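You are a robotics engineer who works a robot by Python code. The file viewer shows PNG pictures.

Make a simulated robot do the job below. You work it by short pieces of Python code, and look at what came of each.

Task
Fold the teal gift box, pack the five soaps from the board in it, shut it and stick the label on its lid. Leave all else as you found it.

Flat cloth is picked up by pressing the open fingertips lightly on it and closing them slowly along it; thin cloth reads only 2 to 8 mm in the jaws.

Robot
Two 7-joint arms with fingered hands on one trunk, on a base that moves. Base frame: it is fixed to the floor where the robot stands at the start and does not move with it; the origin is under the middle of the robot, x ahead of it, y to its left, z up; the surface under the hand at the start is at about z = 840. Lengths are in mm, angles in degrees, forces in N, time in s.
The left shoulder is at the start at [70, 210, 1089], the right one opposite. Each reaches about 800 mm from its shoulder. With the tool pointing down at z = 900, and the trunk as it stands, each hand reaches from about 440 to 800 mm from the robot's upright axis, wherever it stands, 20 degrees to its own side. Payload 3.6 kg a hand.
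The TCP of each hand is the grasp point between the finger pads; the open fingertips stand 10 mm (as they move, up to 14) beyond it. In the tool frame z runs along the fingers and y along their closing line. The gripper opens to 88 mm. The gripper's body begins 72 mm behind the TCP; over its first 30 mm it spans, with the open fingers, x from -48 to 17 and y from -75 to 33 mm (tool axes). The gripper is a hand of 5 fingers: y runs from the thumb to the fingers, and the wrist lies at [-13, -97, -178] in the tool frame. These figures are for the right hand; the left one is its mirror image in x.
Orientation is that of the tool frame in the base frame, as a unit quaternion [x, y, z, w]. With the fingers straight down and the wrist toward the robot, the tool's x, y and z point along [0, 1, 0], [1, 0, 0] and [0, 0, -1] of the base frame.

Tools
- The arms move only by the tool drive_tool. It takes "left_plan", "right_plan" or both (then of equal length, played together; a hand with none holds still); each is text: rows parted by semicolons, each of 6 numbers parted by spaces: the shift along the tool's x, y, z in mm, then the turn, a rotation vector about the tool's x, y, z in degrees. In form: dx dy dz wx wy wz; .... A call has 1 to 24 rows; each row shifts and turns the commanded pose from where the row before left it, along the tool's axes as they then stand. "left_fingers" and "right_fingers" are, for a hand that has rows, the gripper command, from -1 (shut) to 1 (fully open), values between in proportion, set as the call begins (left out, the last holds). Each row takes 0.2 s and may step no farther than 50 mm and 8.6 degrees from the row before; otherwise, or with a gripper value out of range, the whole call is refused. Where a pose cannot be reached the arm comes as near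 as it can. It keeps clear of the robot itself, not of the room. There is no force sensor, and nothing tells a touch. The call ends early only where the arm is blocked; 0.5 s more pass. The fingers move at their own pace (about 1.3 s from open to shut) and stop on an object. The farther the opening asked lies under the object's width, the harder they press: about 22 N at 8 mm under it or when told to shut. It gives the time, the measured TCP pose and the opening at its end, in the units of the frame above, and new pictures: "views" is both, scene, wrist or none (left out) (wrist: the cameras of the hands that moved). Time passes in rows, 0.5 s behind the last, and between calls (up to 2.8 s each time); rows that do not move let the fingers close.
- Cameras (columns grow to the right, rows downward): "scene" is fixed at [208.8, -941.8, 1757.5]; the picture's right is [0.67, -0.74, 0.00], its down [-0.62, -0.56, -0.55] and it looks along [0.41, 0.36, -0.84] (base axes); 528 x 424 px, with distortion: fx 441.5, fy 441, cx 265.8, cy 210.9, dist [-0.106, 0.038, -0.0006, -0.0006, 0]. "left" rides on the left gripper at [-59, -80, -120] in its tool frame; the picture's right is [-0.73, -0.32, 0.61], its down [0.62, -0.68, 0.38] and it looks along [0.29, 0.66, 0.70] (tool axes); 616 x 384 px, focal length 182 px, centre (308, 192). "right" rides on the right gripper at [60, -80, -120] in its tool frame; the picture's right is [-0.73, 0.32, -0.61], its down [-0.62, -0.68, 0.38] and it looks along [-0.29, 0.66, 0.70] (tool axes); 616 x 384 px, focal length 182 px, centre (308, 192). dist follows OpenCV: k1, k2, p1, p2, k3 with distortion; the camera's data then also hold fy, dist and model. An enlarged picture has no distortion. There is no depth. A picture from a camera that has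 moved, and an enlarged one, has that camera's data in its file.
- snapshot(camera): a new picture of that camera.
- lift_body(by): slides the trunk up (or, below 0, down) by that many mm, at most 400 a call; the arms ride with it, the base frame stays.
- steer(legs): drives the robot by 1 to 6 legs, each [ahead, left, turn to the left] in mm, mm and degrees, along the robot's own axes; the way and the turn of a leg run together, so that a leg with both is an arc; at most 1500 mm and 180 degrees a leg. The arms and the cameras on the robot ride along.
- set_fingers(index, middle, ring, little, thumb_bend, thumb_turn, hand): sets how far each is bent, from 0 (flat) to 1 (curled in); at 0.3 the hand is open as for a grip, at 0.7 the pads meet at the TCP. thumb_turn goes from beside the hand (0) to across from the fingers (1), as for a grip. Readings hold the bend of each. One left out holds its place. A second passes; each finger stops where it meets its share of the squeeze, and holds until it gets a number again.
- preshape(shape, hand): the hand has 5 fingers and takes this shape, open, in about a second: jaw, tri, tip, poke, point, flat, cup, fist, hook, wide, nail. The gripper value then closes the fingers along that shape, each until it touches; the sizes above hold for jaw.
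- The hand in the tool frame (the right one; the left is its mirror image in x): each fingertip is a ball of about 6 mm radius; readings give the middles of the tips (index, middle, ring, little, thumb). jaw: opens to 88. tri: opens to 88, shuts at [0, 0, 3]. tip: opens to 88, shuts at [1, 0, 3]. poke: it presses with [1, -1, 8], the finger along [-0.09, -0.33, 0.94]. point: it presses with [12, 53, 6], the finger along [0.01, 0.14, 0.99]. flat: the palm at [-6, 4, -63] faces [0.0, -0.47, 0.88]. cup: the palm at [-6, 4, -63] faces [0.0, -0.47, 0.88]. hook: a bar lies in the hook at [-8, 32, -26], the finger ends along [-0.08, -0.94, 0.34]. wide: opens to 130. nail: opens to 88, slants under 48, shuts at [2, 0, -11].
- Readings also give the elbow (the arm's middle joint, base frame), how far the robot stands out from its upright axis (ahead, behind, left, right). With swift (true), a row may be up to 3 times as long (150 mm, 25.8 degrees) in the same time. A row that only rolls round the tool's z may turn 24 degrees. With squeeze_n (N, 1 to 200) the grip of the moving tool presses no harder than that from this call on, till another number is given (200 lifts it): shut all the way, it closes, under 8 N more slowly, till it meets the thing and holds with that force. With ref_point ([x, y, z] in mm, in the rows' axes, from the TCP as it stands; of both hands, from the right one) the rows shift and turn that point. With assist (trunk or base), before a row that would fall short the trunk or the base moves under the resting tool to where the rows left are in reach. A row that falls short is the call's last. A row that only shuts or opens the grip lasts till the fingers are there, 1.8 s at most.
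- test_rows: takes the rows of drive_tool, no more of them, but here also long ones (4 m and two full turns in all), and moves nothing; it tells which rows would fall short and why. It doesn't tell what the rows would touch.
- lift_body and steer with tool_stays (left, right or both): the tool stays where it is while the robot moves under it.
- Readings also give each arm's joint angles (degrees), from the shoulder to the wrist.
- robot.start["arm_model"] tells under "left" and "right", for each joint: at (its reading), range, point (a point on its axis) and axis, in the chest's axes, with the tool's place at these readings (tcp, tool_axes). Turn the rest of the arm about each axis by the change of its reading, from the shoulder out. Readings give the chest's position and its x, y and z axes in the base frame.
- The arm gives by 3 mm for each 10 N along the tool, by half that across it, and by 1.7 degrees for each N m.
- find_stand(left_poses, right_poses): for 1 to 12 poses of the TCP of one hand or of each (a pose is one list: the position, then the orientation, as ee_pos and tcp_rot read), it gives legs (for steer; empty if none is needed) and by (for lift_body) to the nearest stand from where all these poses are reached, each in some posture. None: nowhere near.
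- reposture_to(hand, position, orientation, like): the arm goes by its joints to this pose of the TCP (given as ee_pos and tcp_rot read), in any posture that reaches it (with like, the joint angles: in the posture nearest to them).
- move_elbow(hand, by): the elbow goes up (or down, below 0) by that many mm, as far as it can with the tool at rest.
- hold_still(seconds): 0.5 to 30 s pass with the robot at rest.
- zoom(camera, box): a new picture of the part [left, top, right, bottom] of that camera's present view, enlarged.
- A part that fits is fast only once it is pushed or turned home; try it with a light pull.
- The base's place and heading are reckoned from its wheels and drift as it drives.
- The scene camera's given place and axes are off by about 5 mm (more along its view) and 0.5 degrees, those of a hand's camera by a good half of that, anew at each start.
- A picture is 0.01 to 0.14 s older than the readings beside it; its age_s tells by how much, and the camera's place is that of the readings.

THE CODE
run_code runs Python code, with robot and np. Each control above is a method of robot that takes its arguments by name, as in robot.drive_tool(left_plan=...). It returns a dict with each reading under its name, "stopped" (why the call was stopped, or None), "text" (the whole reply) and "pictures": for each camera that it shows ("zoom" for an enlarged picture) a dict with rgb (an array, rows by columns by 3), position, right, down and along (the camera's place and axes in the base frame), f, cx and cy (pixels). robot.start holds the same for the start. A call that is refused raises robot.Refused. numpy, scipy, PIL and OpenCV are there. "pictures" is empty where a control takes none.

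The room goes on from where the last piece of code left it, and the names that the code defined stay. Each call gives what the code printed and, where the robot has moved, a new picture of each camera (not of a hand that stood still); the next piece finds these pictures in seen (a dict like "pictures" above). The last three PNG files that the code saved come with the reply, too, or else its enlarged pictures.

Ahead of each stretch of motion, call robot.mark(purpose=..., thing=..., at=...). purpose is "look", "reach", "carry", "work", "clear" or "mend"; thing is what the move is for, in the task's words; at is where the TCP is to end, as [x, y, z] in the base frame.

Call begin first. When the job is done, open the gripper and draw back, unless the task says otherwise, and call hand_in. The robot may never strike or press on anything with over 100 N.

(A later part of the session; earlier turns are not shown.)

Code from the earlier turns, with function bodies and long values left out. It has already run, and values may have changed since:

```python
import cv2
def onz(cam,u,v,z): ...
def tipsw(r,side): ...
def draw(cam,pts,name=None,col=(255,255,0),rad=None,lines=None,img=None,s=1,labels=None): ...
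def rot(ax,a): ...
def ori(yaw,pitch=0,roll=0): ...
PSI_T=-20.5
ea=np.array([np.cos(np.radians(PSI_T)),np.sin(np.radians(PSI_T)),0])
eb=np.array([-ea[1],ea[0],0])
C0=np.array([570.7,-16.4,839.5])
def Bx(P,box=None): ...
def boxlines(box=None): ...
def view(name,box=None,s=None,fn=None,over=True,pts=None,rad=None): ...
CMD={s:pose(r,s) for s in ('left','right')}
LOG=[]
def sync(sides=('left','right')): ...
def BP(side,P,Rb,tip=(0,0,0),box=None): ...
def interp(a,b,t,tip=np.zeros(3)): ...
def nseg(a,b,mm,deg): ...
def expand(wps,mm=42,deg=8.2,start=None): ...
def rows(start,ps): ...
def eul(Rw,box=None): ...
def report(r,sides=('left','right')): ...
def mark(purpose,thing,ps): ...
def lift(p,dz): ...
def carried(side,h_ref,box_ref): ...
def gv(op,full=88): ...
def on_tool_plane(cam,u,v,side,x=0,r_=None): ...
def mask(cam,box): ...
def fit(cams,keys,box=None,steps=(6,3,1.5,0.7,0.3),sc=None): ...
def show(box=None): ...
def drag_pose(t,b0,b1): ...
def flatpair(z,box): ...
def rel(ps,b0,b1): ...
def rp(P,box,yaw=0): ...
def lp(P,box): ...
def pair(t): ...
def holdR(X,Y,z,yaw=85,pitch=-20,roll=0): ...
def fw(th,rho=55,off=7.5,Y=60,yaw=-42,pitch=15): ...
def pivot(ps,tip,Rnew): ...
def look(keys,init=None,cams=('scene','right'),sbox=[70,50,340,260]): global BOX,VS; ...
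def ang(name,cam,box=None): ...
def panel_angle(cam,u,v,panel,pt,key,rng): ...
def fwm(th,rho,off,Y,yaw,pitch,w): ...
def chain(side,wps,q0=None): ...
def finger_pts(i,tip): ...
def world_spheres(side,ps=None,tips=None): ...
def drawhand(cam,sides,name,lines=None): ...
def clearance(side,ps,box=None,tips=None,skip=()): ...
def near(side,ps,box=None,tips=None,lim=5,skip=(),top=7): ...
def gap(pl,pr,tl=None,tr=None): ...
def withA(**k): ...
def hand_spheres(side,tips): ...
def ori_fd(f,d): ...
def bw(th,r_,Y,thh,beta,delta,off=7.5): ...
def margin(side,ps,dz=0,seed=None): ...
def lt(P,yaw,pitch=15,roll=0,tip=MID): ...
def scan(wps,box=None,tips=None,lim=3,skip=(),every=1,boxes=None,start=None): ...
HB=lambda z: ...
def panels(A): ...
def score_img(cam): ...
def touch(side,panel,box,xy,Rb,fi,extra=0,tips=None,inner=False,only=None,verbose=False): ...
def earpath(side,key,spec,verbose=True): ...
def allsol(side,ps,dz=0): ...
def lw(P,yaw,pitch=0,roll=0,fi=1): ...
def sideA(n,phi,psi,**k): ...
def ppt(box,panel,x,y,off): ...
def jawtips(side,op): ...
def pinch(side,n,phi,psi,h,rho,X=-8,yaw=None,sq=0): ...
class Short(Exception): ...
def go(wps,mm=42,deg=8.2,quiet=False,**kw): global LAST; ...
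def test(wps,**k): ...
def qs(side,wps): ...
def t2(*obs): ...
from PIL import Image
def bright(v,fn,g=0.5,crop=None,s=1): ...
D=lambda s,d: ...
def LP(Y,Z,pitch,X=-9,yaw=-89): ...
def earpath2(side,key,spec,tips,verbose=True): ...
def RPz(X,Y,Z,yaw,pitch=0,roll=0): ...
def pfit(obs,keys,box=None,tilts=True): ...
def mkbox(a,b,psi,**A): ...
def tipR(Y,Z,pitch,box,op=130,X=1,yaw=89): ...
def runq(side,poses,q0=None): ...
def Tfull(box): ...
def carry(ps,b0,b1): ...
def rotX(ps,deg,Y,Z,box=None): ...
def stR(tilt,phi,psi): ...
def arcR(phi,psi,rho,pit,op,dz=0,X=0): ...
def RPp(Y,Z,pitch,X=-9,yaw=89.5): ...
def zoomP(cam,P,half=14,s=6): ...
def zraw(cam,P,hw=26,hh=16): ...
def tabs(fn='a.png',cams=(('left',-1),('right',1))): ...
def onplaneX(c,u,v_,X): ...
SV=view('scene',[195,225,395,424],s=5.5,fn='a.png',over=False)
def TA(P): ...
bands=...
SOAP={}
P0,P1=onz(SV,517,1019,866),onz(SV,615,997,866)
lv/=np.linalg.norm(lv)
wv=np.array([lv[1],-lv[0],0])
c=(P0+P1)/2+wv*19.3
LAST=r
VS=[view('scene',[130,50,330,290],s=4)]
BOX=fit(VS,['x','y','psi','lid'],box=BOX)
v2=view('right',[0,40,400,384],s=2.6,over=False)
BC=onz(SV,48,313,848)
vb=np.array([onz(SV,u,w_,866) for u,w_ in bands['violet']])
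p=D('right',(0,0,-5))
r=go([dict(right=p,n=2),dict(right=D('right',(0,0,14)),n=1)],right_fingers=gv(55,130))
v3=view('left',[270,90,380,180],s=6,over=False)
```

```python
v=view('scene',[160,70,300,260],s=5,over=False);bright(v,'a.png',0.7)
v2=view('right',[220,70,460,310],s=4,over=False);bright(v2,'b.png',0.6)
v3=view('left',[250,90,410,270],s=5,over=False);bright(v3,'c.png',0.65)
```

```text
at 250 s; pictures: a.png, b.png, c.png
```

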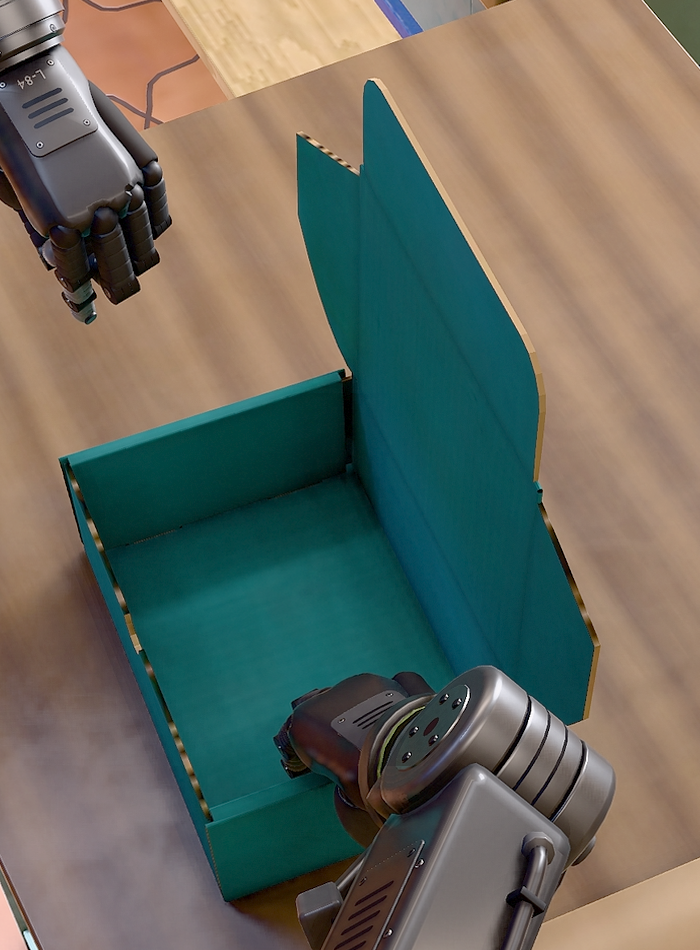

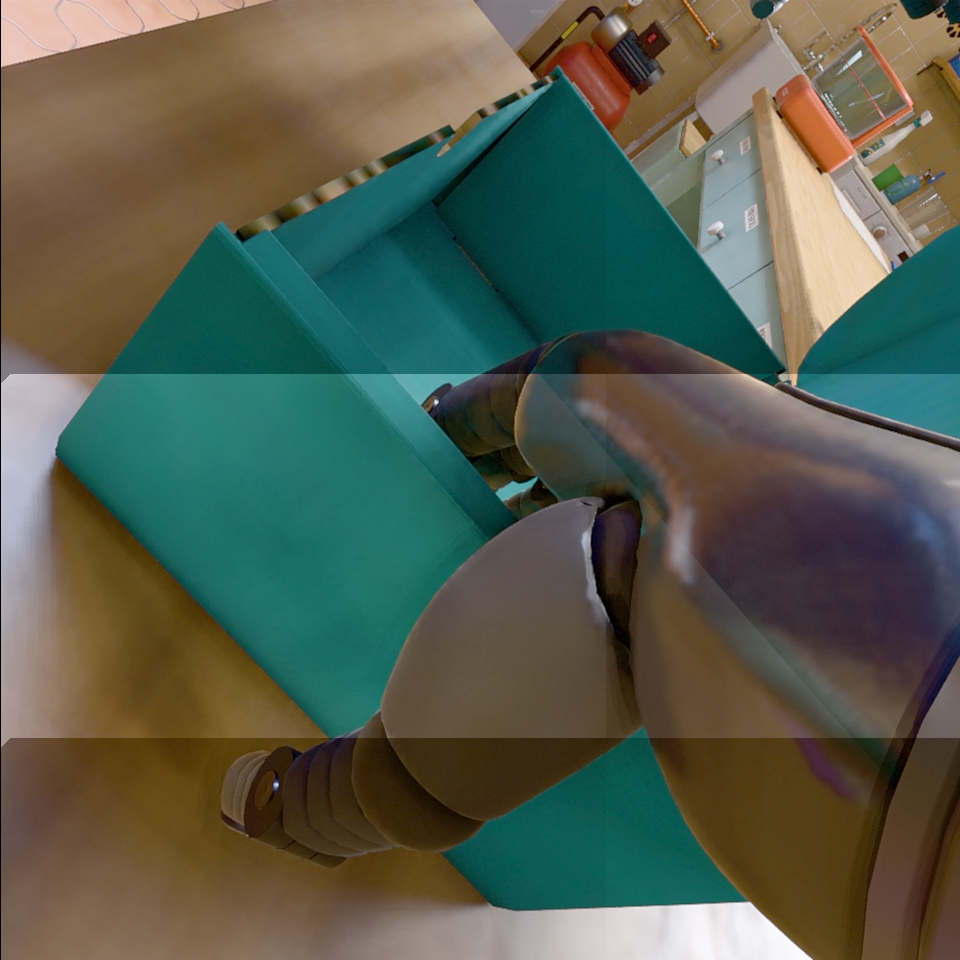

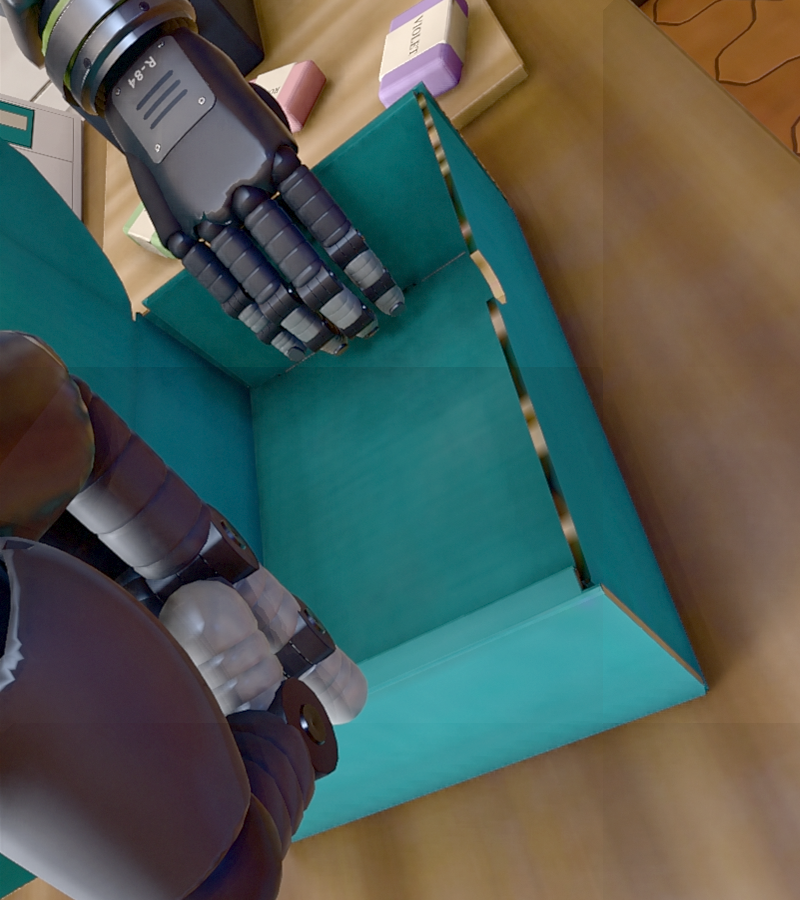

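```python
obs=[(v,59,459,'oL',-75,184,0),(v,344,369,'oL',75,184,0),(v,205,823,'oR',-75,-184,0),(v,225,901,'base',-75,-113,1.5),(v,371,78,'t',352,80,0),(v,297,132,'wL',260,163,0),(v,597,645,'wR',260,-163,0),(v,540,483,'lid',287.5,-102,0),
     (v2,55,453,'base',-75,-113,1.5),(v2,220,224,'oR',-75,-184.5,0),(v2,558,67,'oL',-75,184,0),(v2,786,370,'oL',75,184,0),(v2,494,906,'base',75,-113,1.5),
     (v3,708,690,'base',-75,113,1.5),(v3,602,586,'oL',-75,184.5,0),(v3,422,83,'oR',-75,-184,0),(v3,143,303,'oR',75,-184,0),(v3,512,208,'base',-75,-113,1.5)]
BOX=pfit(obs,['oL','oR','lid','wL','wR'],BOX);BOX['A']={k:round(float(x),1) for k,x in BOX['A'].items()};show()
report(LAST)
for nm,o in dict(stripInF=[(v,72,468),(v3,573,566),(v2,553,82)],outF=[(v,59,459),(v3,602,586),(v2,558,67)]).items():
    P,e=t2(*o);print(nm,Bx(P).round(1),e)
P,e=t2((v,85,305),(v3,340,700));print('tip',Bx(P).round(1),e)
```

```text
res mm [0.8 1.5 1.5 1.7 2.6 0.5 0.3 3.7 1.3 2.3 0.3 1.3 3.1 1.2 1.8 0.8 1.1 1.2]
a 172.1 b -393.6 rel.psi -4.6 {'f': 90.4, 'efL': 90.0, 'efR': 90.0, 'b': 85.9, 'lid': 0.6, 'wL': 7.6, 'wR': -1.2, 'ebL': 90.0, 'ebR': 90.0, 'oL': 88.7, 'sL': 90.0, 'iL': 90.0, 't': 0.1, 'tiltr': 0.0, 'tilt': 0.0, 'oR': 89.4, 'sR': 90.0, 'iR': 90.0, 'tiltl': 0.0}
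left t 249.8 tcpB [-39.2 146.4 135.5] ypr [-76.   5.   0.] err [ 0.8 -3.3 -0.8] 0.2deg open 0.2 
  q [93.4, 58.0, -111.3, 106.4, -59.9, 39.3, 127.9] elbowB [-278.  427.  403.] bend [0.71, 0.93, 0.95, 0.96, 1.0, 1.0] 
  tips [[-1.6, -0.2, 2.1], [7.8, -4.3, -40.7], [20.9, -6.3, -46.4], [30.9, -7.9, -51.0], [-5.4, -3.1, -33.4]] 
  tipsB [[-40.7, 146.0, 133.4], [-33.5, 155.8, 175.7], [-21.4, 161.4, 181.2], [-12.2, 165.7, 185.6], [-45.9, 150.9, 168.5]]
right t 249.8 tcpB [  -7.9 -112.5   26.9] ypr [101.2   2.9   0.1] err [0.9 0.3 2.4] 0.4deg open 54.9 
  q [55.6, 40.6, -75.3, 86.1, 101.3, -58.7, -65.9] elbowB [-188. -413.  262.] bend [0.45, 0.45, 0.45, 0.45, 0.46, 0.99] 
  tips [[5.3, 34.1, 4.5], [-9.5, 34.1, 3.1], [-23.0, 33.4, 0.9], [-36.2, 35.3, -11.1], [-0.4, -34.6, 1.9]] 
  tipsB [[-19.7, -79.9, 24.1], [-5.2, -77.1, 25.5], [8.2, -75.3, 27.6], [20.9, -71.4, 39.7], [-0.8, -146.2, 23.3]]
stripInF [-71.1 106.   71.4] [0.9, 4.3, 2.7]
outF [-75.2 113.9  72.9] [1.3, 1.3, 1.3]
tip [-41.4 149.1 131.9] [1.1, 3.8]
at 250 s; pictures: none, as the robot has not moved
```

```python
zs=view('scene',[194,224,218,244],s=6,over=False);zr=view('right',[266,118,302,148],s=6,over=False);zl=view('left',[324,100,348,120],s=6,over=False)
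zs2=view('scene',[166,152,190,172],s=6,over=False);zl2=view('left',[354,194,382,217],s=6,over=False);zr2=view('right',[348,82,372,102],s=6,over=False)
def up_(z,s): return cv2.resize((255*(z['rgb']/255.)**0.5).astype(np.uint8),(432,360),interpolation=cv2.INTER_CUBIC)
Image.fromarray(np.vstack([np.hstack([up_(z,3) for z in (zs,zr,zl)]),np.hstack([up_(z,3) for z in (zs2,zl2,zr2)])])).save('a.png')
print([z['rgb'].shape for z in (zs,zr,zl,zs2,zl2,zr2)])
```

```text
[(120, 144, 3), (180, 216, 3), (120, 144, 3), (120, 144, 3), (138, 168, 3), (120, 144, 3)]
at 250 s; pictures: a.png
```

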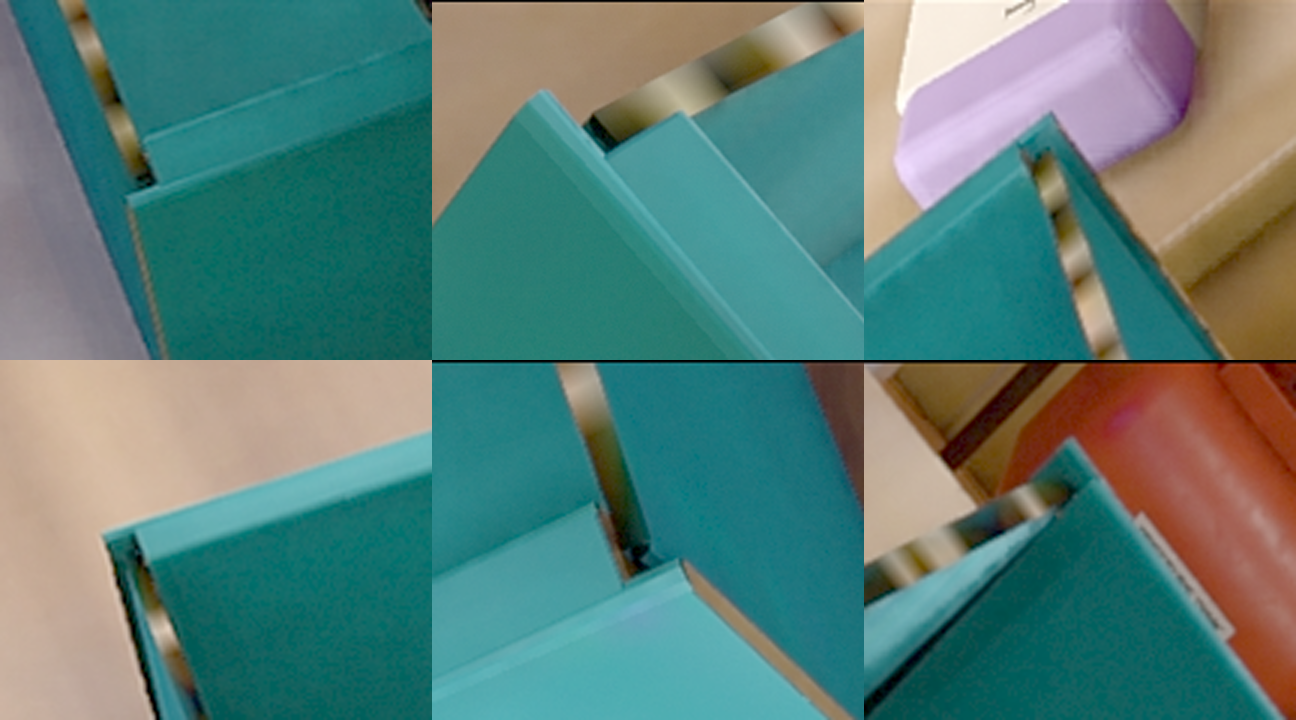

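```python
O=dict(Rin=[(zs,143/3,135/3),(zr,248/2,112/2),(zl,153/3,148/3)],Rout=[(zs,157/3,184/3),(zr,174/2,154/2),(zl,169/3,137/3)],Lin=[(zs2,152/3,205/3),(zl2,162/2.571,143/2.609)],Lout=[(zs2,135/3,172/3),(zl2,191/2.571,225/2.609)])
for nm,o in O.items():
    P,e=t2(*o);print(nm,Bx(P).round(1),e)
```

```text
Rin [ -71.7 -106.8   75.3] [2.0, 8.7, 1.4]
Rout [ -72.5 -111.9   72.8] [0.3, 2.9, 1.0]
Lin [-70.7 106.2  72.7] [1.0, 1.6]
Lout [-70.9 113.1  72.2] [1.5, 2.8]
at 250 s; pictures: none, as the robot has not moved
```

```python
def TP(P,head,pitch=0,roll=0):
    """world pose, heading in the table frame"""
    return (np.array(P,float),rot('z',PSI_T)@ori(head,pitch,roll))
def soap_pose(n,head_hint,dz=0,pitch=0,roll=0,along=False,off=0,corr=(0,0,0)):
    s=SOAP[n];h=s['ang']-PSI_T+(90 if along else 0);h=h+180*np.round((head_hint-h)/180)
    p=TP(s['c'],h,pitch,roll);P=s['c']+np.array(corr)+off*TP(s['c'],h)[1][:,0];P[2]=861.5+dz
    return (P,p[1]),h
g,h=soap_pose('violet',0);print(h)
upR=D('right',(0,0,80));parkL=BP('left',(-40,265,165),ori(-76,8))
w=[dict(right=lift(g,62),left=parkL)]
print(runq('right',[upR,lift(g,62),g]));print(runq('left',[parkL]))
scan([dict(right=upR)]+w,tips=dict(right=jawtips('right',88)),lim=10)
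if test([dict(right=upR)]+w):
    mark('reach','violet soap',g)
    r=go([dict(right=upR)],quiet=True)
    LAST=robot.preshape(shape='tri',hand='right')
    r=go(w,right_fingers=gv(64))
    v2=view('right',s=2,over=False)
    draw(v2,np.vstack([np.array([onz(SV,u,w_,866) for u,w_ in bands[n]]) for n in bands]+[BC[None]]),'b.png',rad=1)
```

```text
-23.33165121861431
(array([[  63.,   44.,  -73.,   94.,  103.,  -64.,  -58.],
       [  88.,   60., -120.,  135.,   29.,  -81.,  113.],
       [  80.,   56., -123.,  128.,   20.,  -77.,  118.]]), np.float64(0.2272262243417913))
(array([[  92.,   70., -105.,   96.,  -46.,   56.,  106.]]), np.float64(0.013352317412517384))
left 17 rows: every row is in reach
right 17 rows: every row is in reach
left t 255.5 tcpB [-38.9 262.5 166.4] ypr [-76.    8.    0.2] err [ 1.1 -2.5  1.4] 0.2deg open 0.2 
  q [91.2, 70.1, -104.2, 95.9, -47.0, 55.9, 106.5] elbowB [-334.  458.  396.] bend [0.71, 0.93, 0.95, 0.96, 1.0, 1.0] 
  tips [[-1.6, -0.2, 2.1], [7.8, -4.3, -40.7], [20.9, -6.3, -46.4], [30.9, -7.9, -51.0], [-5.4, -3.1, -33.4]] 
  tipsB [[-40.5, 262.1, 164.3], [-33.9, 274.0, 206.1], [-21.9, 279.9, 211.5], [-12.7, 284.5, 215.9], [-46.2, 268.7, 199.0]]
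right t 255.5 tcpB [ -67.2 -244.7   84. ] ypr [-18.6   0.1   0.5] err [ 1.2 -3.   0.3] 0.5deg open 62.8 
  q [86.3, 60.9, -118.6, 135.4, 28.2, -80.7, 112.5] elbowB [-220. -490.  372.] bend [0.4, 0.41, 0.95, 0.96, 0.43, 0.99] 
  tips [[6.7, 37.8, 4.0], [-7.2, 37.8, 2.8], [-21.0, -5.9, -46.2], [-31.6, -7.1, -52.5], [-0.1, -38.8, 2.1]] 
  tipsB [[-29.2, -250.3, 80.1], [-33.7, -263.5, 81.2], [-79.7, -263.0, 130.0], [-84.2, -272.7, 136.2], [-104.0, -232.4, 81.8]]
at 256 s; pictures: scene, right, left, b.png
```

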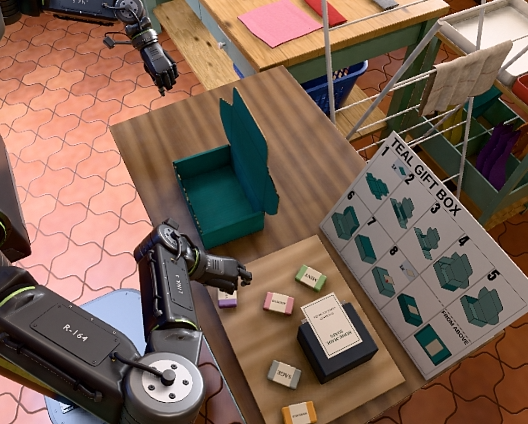

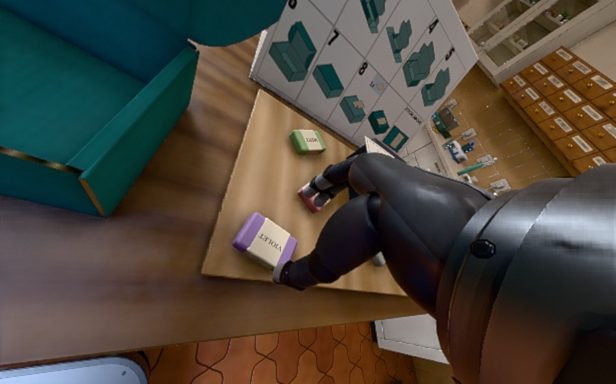

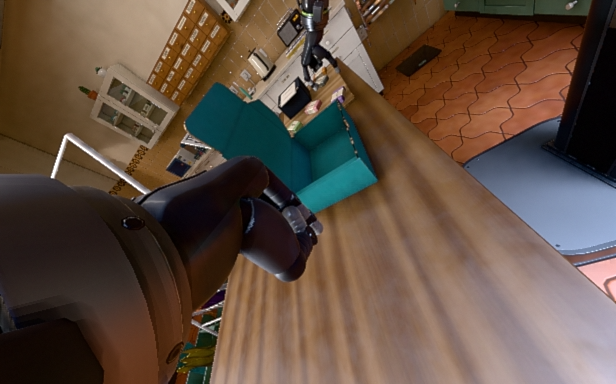

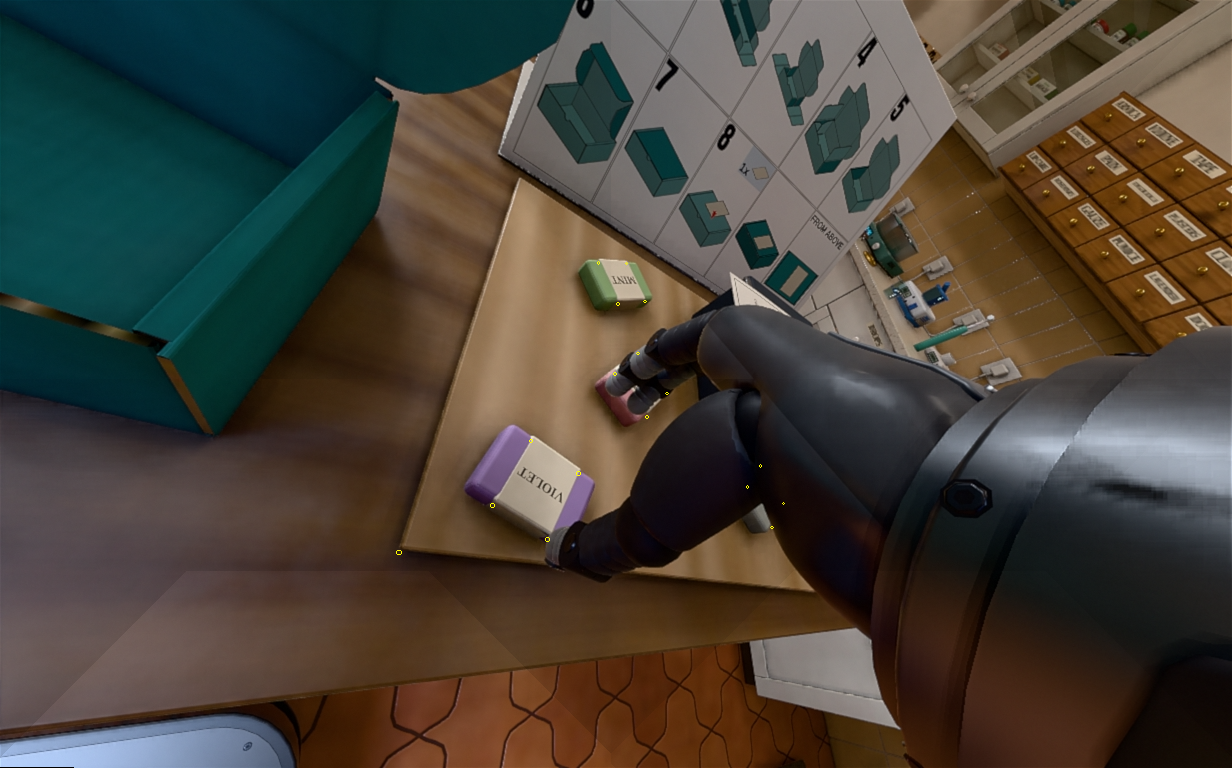

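```python
zv=view('right',[225,200,310,280],s=6,fn='a.png',over=False)
zm=view('right',[280,115,340,165],s=6,fn='b.png',over=False)
TRI=lambda op:[[6.5,op/2+6,4],[-7,op/2+6,3],[-21,-6,-46],[-32,-7,-52],[0,-op/2-7,2]]
PL=dict(violet=(27,57),rosehip=(-28,57),marigold=(0,0),sage=(27,-57),mint=(-28,-57))
for n,(X,Y) in PL.items():
    op=48 if n!='marigold' else 72
    p=BP('right',(X,Y,16.5),ori(0));Q,e=runq('right',[lift(p,90),p])
    print(n,near('right',p,None,TRI(op),lim=8,skip=('base',)),'|',near('right',lift(p,90),None,TRI(op),lim=12),Q.tolist(),round(e,1))
```

```text
violet middle1/b -8, middle2/b -8, middletip/b -5, index1/b -0, index2/b 0, indextip/b 0, indextip/table 6 | middle1/lid -3, middle2/lid -3, middletip/lid 1, index1/lid 6, index2/lid 6, indextip/lid 6 [[90.0, 6.0, -111.0, 90.0, 50.0, -73.0, 102.0], [80.0, 2.0, -116.0, 81.0, 42.0, -67.0, 106.0]] 0.0
rosehip thumb0/f -6, thumb1/f -6, thumbtip/f -5, indextip/table 6, middletip/table 7, thumbtip/table 8 |  [[93.0, 4.0, -114.0, 101.0, 51.0, -77.0, 113.0], [83.0, 1.0, -121.0, 92.0, 42.0, -72.0, 117.0]] 0.0
marigold indextip/table 6, middletip/table 7, thumbtip/table 8 |  [[91.0, 16.0, -112.0, 106.0, 46.0, -76.0, 107.0], [81.0, 13.0, -118.0, 96.0, 37.0, -70.0, 111.0]] 0.0
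sage middle1/b -8, middle2/b -8, middletip/b -5, index1/b -0, index2/b 0, indextip/b 0, little1/iR 1 | middle1/lid -3, middle2/lid -3, middletip/lid 1, index1/lid 6, index2/lid 6, indextip/lid 6 [[88.0, 27.0, -110.0, 107.0, 43.0, -73.0, 99.0], [79.0, 23.0, -114.0, 98.0, 33.0, -67.0, 103.0]] 0.0
mint thumb0/f -6, thumb1/f -6, thumbtip/f -5, little1/iR 1, little1/sR 2, palm/iR 2, palm/sR 3 |  [[92.0, 27.0, -114.0, 119.0, 42.0, -78.0, 110.0], [81.0, 23.0, -120.0, 109.0, 30.0, -72.0, 114.0]] 0.0
at 256 s; pictures: a.png, b.png
```

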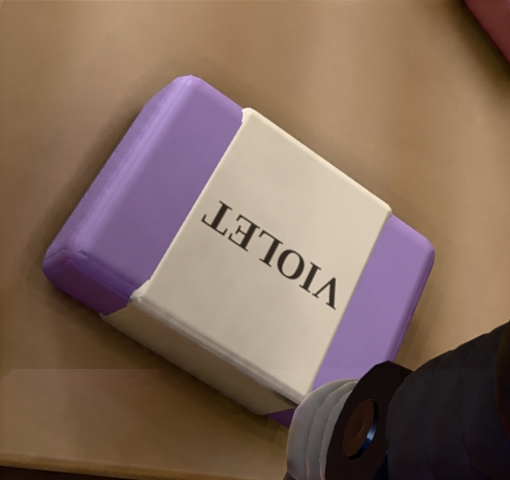

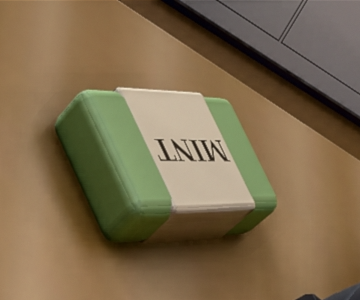

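```python
p=BP('right',(27,57,16.5),ori(0))
c,r_,nm=world_spheres('right',p,TRI(48))
for cc,rr,nn in zip(Bx(c),r_,nm):
    if nn.startswith(('middle','thumb')): print(nn,cc.round(),rr)
for n,z,pts in (('violet',zv,[(246,110),(391,210),(305,398),(140,297)]),('mint',zm,[(117,89),(203,94),(253,205),(172,209)])):
    P=np.array([onz(z,u,w_,866) for u,w_ in pts]);print(n,(P.mean(0)-SOAP[n]['c']).round(1),np.linalg.norm(P[1]-P[0]).round(1),np.linalg.norm(P[3]-P[0]).round(1),np.degrees(np.arctan2(*((P[3]-P[0])+(P[2]-P[1]))[1::-1])).round(1),SOAP[n]['ang'])
```

```text
middle1 [46. 48. 72.] 8.0
middle1 [54. 48. 65.] 8.0
middle1 [61. 49. 58.] 8.0
middle1 [69. 49. 52.] 8.0
middle1 [76. 49. 45.] 8.0
middle2 [76. 49. 45.] 7.5
middle2 [74. 49. 34.] 7.25
middle2 [72. 50. 24.] 7.0
middletip [72. 50. 24.] 7.0
middletip [64. 50. 19.] 6.75
middletip [57. 50. 14.] 6.5
thumb0 [ 2. 63. 90.] 15.0
thumb0 [-2. 64. 80.] 13.666666666666668
thumb0 [-7. 64. 71.] 12.333333333333334
thumb0 [-12.  65.  62.] 11.0
thumb1 [-12.  65.  62.] 9.0
thumb1 [-13.  64.  52.] 8.833333333333334
thumb1 [-13.  63.  43.] 8.666666666666666
thumb1 [-14.  62.  33.] 8.5
thumbtip [-14.  62.  33.] 8.0
thumbtip [-9. 60. 24.] 7.5
thumbtip [-4. 57. 14.] 7.0
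violet [ 2.4 -1.9  0. ] 34.3 37.6 137.2 -43.83165121861431
mint [ 3.9 -1.4  0. ] 35.4 38.0 -171.1 -168.91599439180854
at 256 s; pictures: none, as the robot has not moved
```

```python
CORR=np.array([2.8,-1.8,0])
Pl,e=t2((SV,765,373),(v2,731,274));print('label far corner',Pl.round(1),TA(Pl),e)
def soapbox(X,Y,along):
    hx,hy=(31,19.5);return np.array([X-hx,X+hx,Y-hy,Y+hy,3,21])
PLACED=[]
def soapgap(ps,tips):
    c,r_,nm=world_spheres('right',ps,tips);q=Bx(c);o=[]
    for bx in PLACED:
        d=np.linalg.norm(np.maximum(0,np.maximum(bx[0::2]-q,q-bx[1::2])),axis=1)-r_;o.append((round(float(d.min())),nm[int(d.argmin())]))
    return o
g,h=soap_pose('violet',0,dz=1,corr=CORR)
def place_pose(n,g,h,X,Y,head,roll=0,Z=17):
    Rb=ori(head,0,roll);return BP('right',(X,Y,Z),Rb)
pl=place_pose('violet',g,h,-29,-13,90)
print(near('right',pl,None,TRI(50),lim=10,skip=('base',)))
wc=[dict(right=lift(g,30),mm=30),dict(right=BP('right',(-55,-170,108),ori(25))),dict(right=BP('right',(-33,-45,112),ori(78))),dict(right=lift(pl,70)),dict(right=lift(pl,12),mm=35),dict(right=pl,n=2)]
st=dict(CMD);st['right']=g;scan(wc,tips=dict(right=TRI(40)),lim=12,start=st,skip=('base',))
if test([dict(right=g)]+wc):
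    mark('reach','violet soap',g)
    r=go([dict(right=lift(g,14),mm=30),dict(right=g,n=2)],quiet=True)
    r=go([dict(right=g,n=1)],right_fingers=-1,squeeze_n=15)
    v2=view('right',[200,130,400,330],s=4,fn='b.png',over=False)
```

```text
label far corner [ 558.6 -817.1  924.1] [ 269.1 -754.3  924.1] [1.5, 0.6]
indextip/table 7, middletip/table 8, thumbtip/table 8
 row 20 right: indextip/table 6, middletip/table 8, thumbtip/table 8
right 22 rows: every row is in reach
right t 258.5 tcpB [ -64.1 -241.8   23.1] ypr [-18.6  -0.2   0.2] err [1.  0.3 0.4] 0.3deg open 35.3 
  q [80.0, 56.1, -122.2, 127.8, 21.2, -76.5, 117.6] elbowB [-206. -475.  348.] bend [0.54, 0.54, 0.96, 0.97, 0.53, 1.0] 
  tips [[7.0, 23.6, 3.1], [-6.8, 22.7, 3.1], [-21.3, -5.6, -48.3], [-30.0, -7.7, -52.9], [-0.7, -25.2, 1.7]] 
  tipsB [[-39.5, -242.7, 20.0], [-44.8, -255.5, 19.9], [-76.2, -260.4, 71.3], [-80.9, -268.0, 75.9], [-88.2, -234.4, 21.5]]
at 259 s; pictures: scene, right, b.png
```

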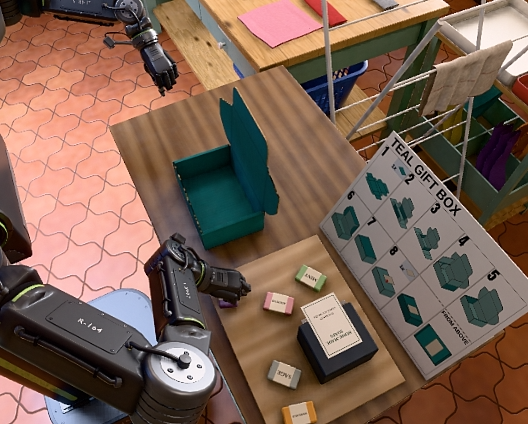

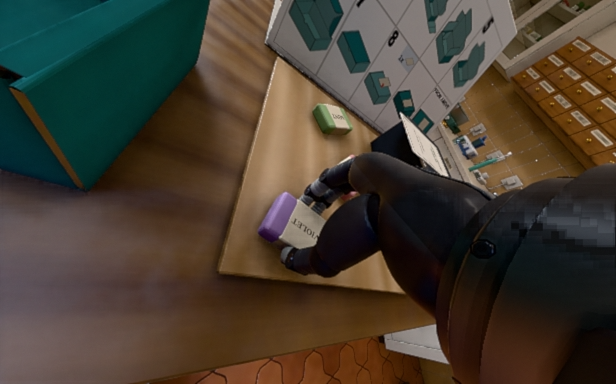

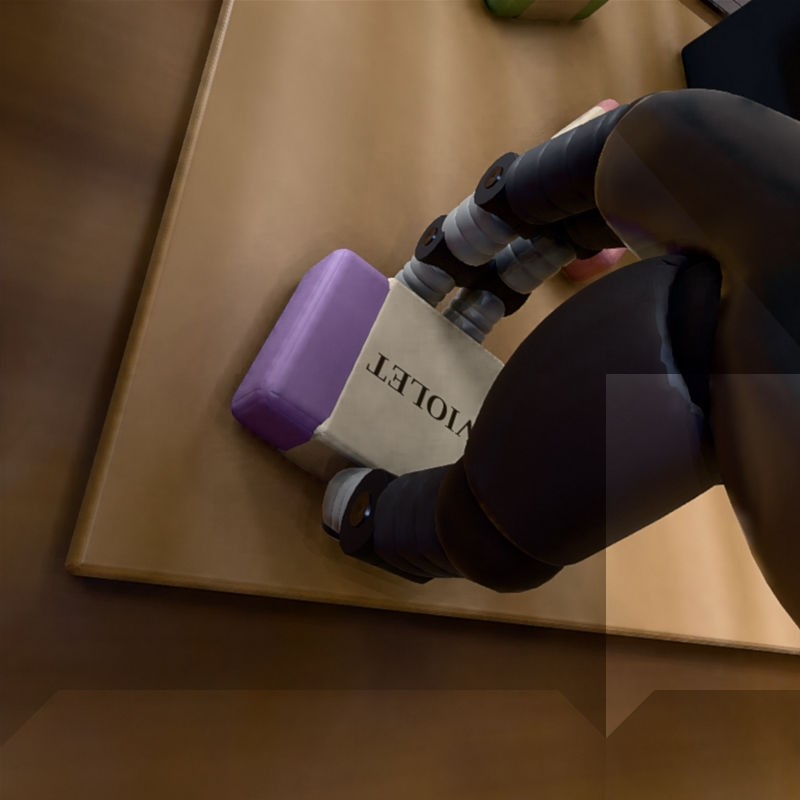

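```python
DV=view('right',[355,95,475,200],s=6,fn='c.png',over=False)
mark('carry','violet soap',pl)
r=go(wc)
r=go([dict(right=pl,n=1)],right_fingers=gv(47))
v2=view('right',[120,60,420,360],s=3,over=False);bright(v2,'b.png',0.7)
```

```text
right t 263.0 tcpB [-29.8 -13.1  19.2] ypr [90.   0.2  0.2] err [-0.8 -0.1  2.2] 0.3deg open 32.7 
  q [82.0, 27.0, -116.1, 91.5, 104.2, -26.6, -34.9] elbowB [-121. -344.  343.] bend [0.54, 0.55, 1.0, 1.0, 0.55, 1.0] 
  tips [[7.8, 22.7, 4.0], [-6.8, 22.7, 3.1], [-21.1, -4.1, -54.8], [-31.5, -5.0, -59.1], [0.1, -23.8, 2.3]] 
  tipsB [[-37.6, 9.6, 15.3], [-23.0, 9.6, 16.2], [-8.6, -17.4, 73.9], [1.9, -18.3, 78.2], [-29.9, -36.9, 16.8]]
right t 265.3 tcpB [-29.5 -14.3  18.2] ypr [90.   0.1  0.1] err [-0.5 -1.3  1.2] 0.2deg open 47.2 
  q [82.0, 27.1, -116.1, 91.5, 104.2, -26.6, -34.9] elbowB [-123. -345.  344.] bend [0.48, 0.49, 0.95, 0.97, 0.49, 1.0] 
  tips [[8.0, 29.7, 3.6], [-6.7, 29.0, 2.0], [-20.7, -6.5, -46.4], [-29.5, -7.3, -51.9], [0.2, -31.3, 2.4]] 
  tipsB [[-37.5, 15.4, 14.7], [-22.8, 14.7, 16.2], [-8.7, -20.9, 64.5], [0.1, -21.7, 70.0], [-29.7, -45.6, 15.8]]
at 265 s; pictures: scene, right, c.png, b.png
```

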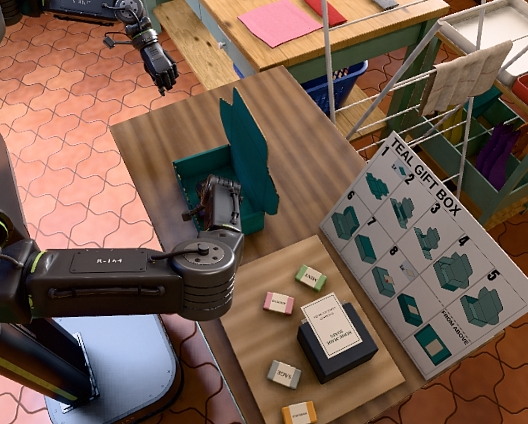

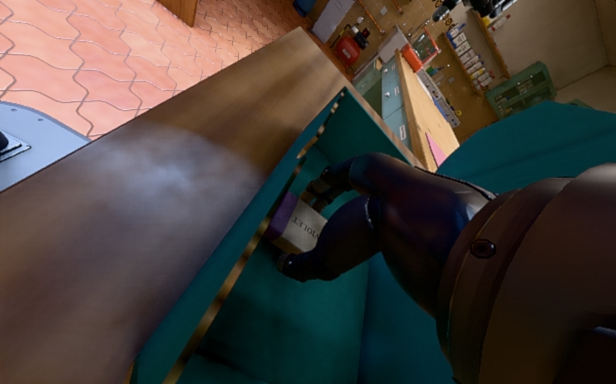

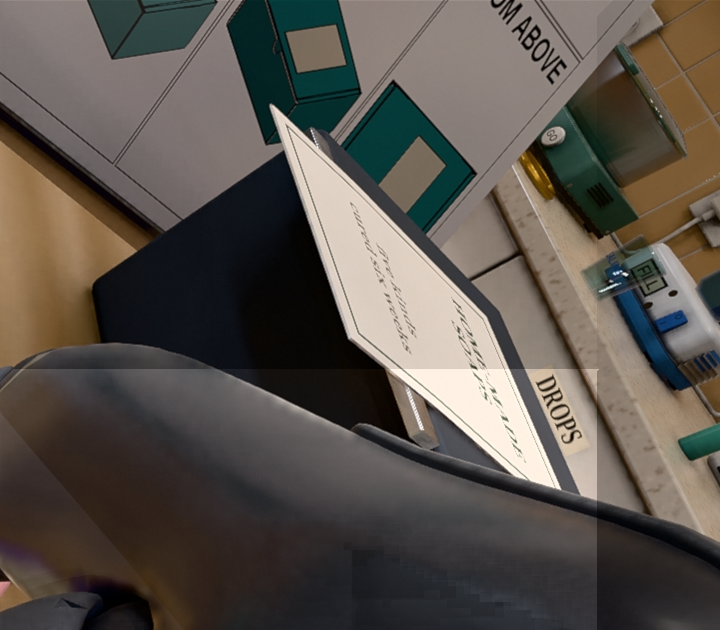

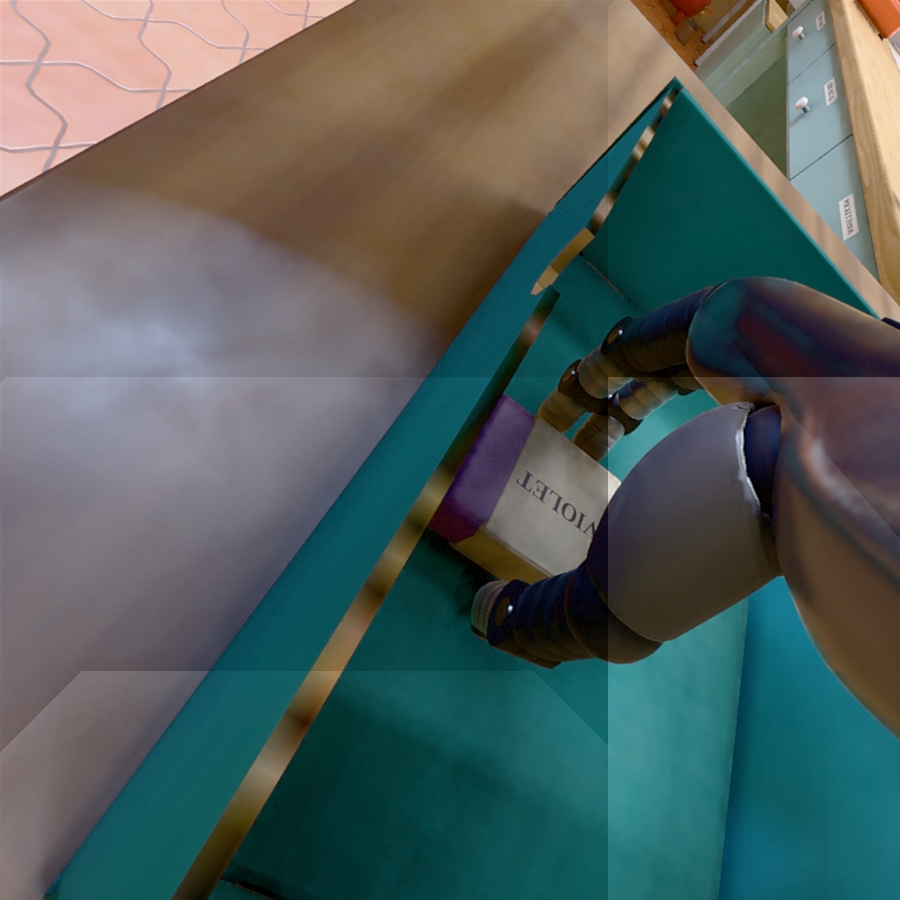

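```python
PLACED.append(soapbox(-29.5,-13,False))
SVc=dict(SV);SVc['position']=SV['position']+CORR
for nm,o in dict(far=[(SVc,765,373),(DV,270,104)],near=[(SVc,582,457),(DV,350,338)],topfar=[(SVc,930,651),(DV,487,318)],bar=[(SVc,584,531),(DV,413,440)],botfar=[(SVc,858,432),(DV,312,129)]).items():
    P,e=t2(*o);print(nm,P.round(1),TA(P),e)
LAB=np.array([onz(SVc,u,w_,924) for u,w_ in ((582,457),(765,373),(930,651),(738,747))]);print([TA(p) for p in LAB],np.linalg.norm(LAB[1]-LAB[0]),np.linalg.norm(LAB[3]-LAB[0]))
DIS=np.array([onz(SVc,u,w_,921) for u,w_ in ((572,560),(860,430),(1021,697),(722,851))]);print([TA(p) for p in DIS])
print('bar',[TA(onz(SVc,u,w_,923)) for u,w_ in ((584,530),(828,416),(835,435),(593,548))])
```

```text
far [ 562.7 -818.4  921.5] [ 273.3 -754.1  921.5] [2.1, 3.1]
near [ 492.9 -788.7  921.9] [ 197.6 -750.6  921.9] [1.9, 2.9]
topfar [ 517.8 -922.2  922.9] [ 267.7 -867.   922.9] [1.7, 1.8]
bar [ 472.2 -806.2  919.9] [ 184.3 -774.3  919.9] [0.2, 0.0]
botfar [ 568.4 -856.8  918.9] [ 292.1 -788.   918.9] [3.6, 4.8]
[array([ 196.5, -751.6,  924. ]), array([ 271.9, -755.3,  924. ]), array([ 266.8, -867.4,  924. ]), array([ 191.3, -863.8,  924. ])] 75.47635020702899 112.35693506420955
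[array([ 175.1, -781.6,  921. ]), array([ 291.4, -789.1,  921. ]), array([ 286.2, -894.5,  921. ]), array([ 169.4, -889.2,  921. ])]
bar [array([ 183.8, -774.8,  923. ]), array([ 283.4, -779.7,  923. ]), array([ 281.7, -786.9,  923. ]), array([ 183.3, -781.9,  923. ])]
at 265 s; pictures: none, as the robot has not moved
```

```python
def obst(ps,tips,side='right',skip=(),lim=15):
    c,r_,nm=world_spheres(side,ps,tips);q=np.c_[(c-C0)@ea,(c-C0)@eb,c[:,2]];o={}
    boxes=dict(disp=[169,293,-896,-775,848,921],label=[192,274,-868,-750,921,923],board=[53,345,-1000,-575,840,848])
    for n,s in SOAP.items():
        if not s.get('done'): t=TA(s['c']+CORR);boxes[n]=[t[0]-28,t[0]+28,t[1]-28,t[1]+28,848,866]
    for k_,bx in boxes.items():
        if k_ in skip: continue
        bx=np.array(bx,float);d=np.linalg.norm(np.maximum(0,np.maximum(bx[0::2]-q,q-bx[1::2])),axis=1)-r_
        if d.min()<lim:o[k_]=(round(float(d.min())),nm[int(d.argmin())])
    d=(356+0.28*(q[:,2]-840)-q[:,0])*0.96-r_;d[(q[:,1]>-540)|(q[:,2]>1130)]=999
    if d.min()<lim+20:o['sheet']=(round(float(d.min())),nm[int(d.argmin())])
    return o
SOAP['violet']['done']=True
PLAN=dict(rosehip=(45,False,-12,(35,-13,90)),sage=(45,False,0,(-29,47,90)),mint=(45,False,-12,(35,47,90)),marigold=(0,True,-10,(0,-58,0)))
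P_=list(PLACED)
for n,(hint,al,rol,(X,Y,hd)) in PLAN.items():
    g,h=soap_pose(n,hint,dz=1,roll=rol,along=al,corr=CORR);op=84 if al else 60;opr=69 if al else 46
    pl=BP('right',(X,Y,17.5),ori(hd,0,rol))
    print(n,round(h),'pick',obst(g,TRI(op),skip=(n,'board')),obst(lift(g,40),TRI(op),skip=(n,)),'\n   place',near('right',pl,None,TRI(opr),lim=8,skip=('base',)),'|',near('right',lift(pl,50),None,TRI(opr),lim=8),'|',near('right',lift(pl,95),None,TRI(opr),lim=12),soapgap(pl,TRI(opr)))
    Q,e=runq('right',[lift(CMD['right'],90),lift(g,90),g,lift(g,90),lift(pl,90),pl]);print('   ',Q[[1,2,4,5]].tolist(),round(e,1))
    PLACED.append(soapbox(X,Y,al))
PLACED[:]=P_
```

```text
rosehip 48 pick {} {} 
   place little1/b 4, little2/b 4, indextip/table 6, little1/lid 6 | little1/lid 7, little2/lid 8 | little1/lid 10, little2/lid 10 [(23, 'indextip')]
    [[106.0, 72.0, -129.0, 109.0, 83.0, -27.0, -13.0], [92.0, 64.0, -131.0, 100.0, 70.0, -13.0, -3.0], [94.0, 28.0, -117.0, 93.0, 103.0, -27.0, -33.0], [83.0, 24.0, -118.0, 83.0, 101.0, -21.0, -39.0]] 0.1
sage 40 pick {'disp': (4, 'middle1')} {'disp': (6, 'middle2')} 
   place middle1/iL 2, middle2/iL 2, middle1/efL 5, middle2/efL 5, middletip/iL 7, indextip/table 7, middle1/oL 7 |  |  [(-1, 'thumbtip'), (28, 'thumbtip')]
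    [[101.0, 90.0, -120.0, 96.0, 117.0, -43.0, -51.0], [89.0, 81.0, -126.0, 88.0, 137.0, -28.0, -71.0], [93.0, 20.0, -113.0, 93.0, 107.0, -32.0, -24.0], [82.0, 17.0, -116.0, 84.0, 104.0, -26.0, -30.0]] 0.1
mint 32 pick {} {} 
   place middle1/iL 2, middle2/iL 2, little1/b 4, little2/b 4, middle1/ebL 5, middle2/ebL 5, indextip/table 6 | little1/lid 7, little2/lid 8 | little1/lid 10, little2/lid 10 [(19, 'thumb1'), (-1, 'thumbtip'), (23, 'indextip')]
    [[104.0, 53.0, -129.0, 93.0, 70.0, -27.0, 20.0], [89.0, 49.0, -127.0, 85.0, 56.0, -19.0, 31.0], [95.0, 17.0, -117.0, 86.0, 102.0, -26.0, -27.0], [83.0, 14.0, -119.0, 77.0, 101.0, -20.0, -33.0]] 0.1
marigold -16 pick {} {} 
   place indextip/table 6 |  |  [(14, 'thumb1'), (11, 'index2'), (70, 'thumb1'), (68, 'index1')]
    [[115.0, 97.0, -132.0, 109.0, 48.0, -50.0, 43.0], [106.0, 85.0, -145.0, 101.0, 31.0, -34.0, 70.0], [98.0, 18.0, -120.0, 110.0, 51.0, -78.0, 104.0], [88.0, 14.0, -125.0, 101.0, 41.0, -73.0, 109.0]] 0.1
at 265 s; pictures: none, as the robot has not moved
```

```python
def scan2(wps,op,skip=(),start=None):
    ex=expand(wps,start=start)['right']
    for i,ps in enumerate(ex):
        a=near('right',ps,None,TRI(op),lim=3,skip=('base',));o=obst(ps,TRI(op),skip=skip,lim=6)
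        if a or o: print('  row',i+1,a,o)
def soapcorners(n):
    s=SOAP[n];wv=np.array([np.cos(np.radians(s['ang'])),np.sin(np.radians(s['ang'])),0]);lv=np.array([-wv[1],wv[0],0])
    return np.array([s['c']+CORR+a*19.2*wv+b*17.2*lv for a in(-1,1) for b in(-1,1)])
def approach(n,op,mid=None):
    hint,al,rol,_=PLAN[n];g,h=soap_pose(n,hint,dz=1,roll=rol,along=al,corr=CORR)
    up=lift(CMD['right'],92);w=[dict(right=up)]+(mid or [])+[dict(right=lift(g,95)),dict(right=lift(g,45))]
    scan2(w+[dict(right=g)],op,skip=(n,'board'))
    if not test(w+[dict(right=g)]): return
    mark('reach',n+' soap',g);r=go(w,right_fingers=gv(op))
    z=view('right',[170,130,400,350],s=4,over=False);draw(z,soapcorners(n),'b.png',rad=0.8)
    return g,z
g,z=approach('rosehip',58,mid=[dict(right=BP('right',(-15,-170,122),ori(72,0,-5)))])
vs=view('scene',[160,130,280,260],s=6,over=False);bright(vs,'a.png',0.7)
```

```text
right 15 rows: every row is in reach
right t 268.5 tcpB [  25.9 -309.9   67.4] ypr [ 53.    0.2 -11.7] err [-2.3 -1.3 -0.3] 0.4deg open 56.7 
  q [93.4, 70.7, -123.1, 106.1, 76.4, -22.4, -10.8] elbowB [-263. -520.  390.] bend [0.44, 0.44, 0.95, 0.97, 0.45, 0.99] 
  tips [[7.8, 33.8, 4.0], [-6.6, 34.8, 2.8], [-20.7, -6.5, -46.4], [-29.5, -7.3, -51.9], [-0.1, -36.5, 2.4]] 
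  tipsB [[40.8, -278.8, 62.0], [52.4, -286.4, 66.1], [30.6, -321.8, 117.0], [36.1, -327.0, 124.2], [4.4, -339.4, 64.9]]
at 268 s; pictures: scene, right, b.png, a.png
```

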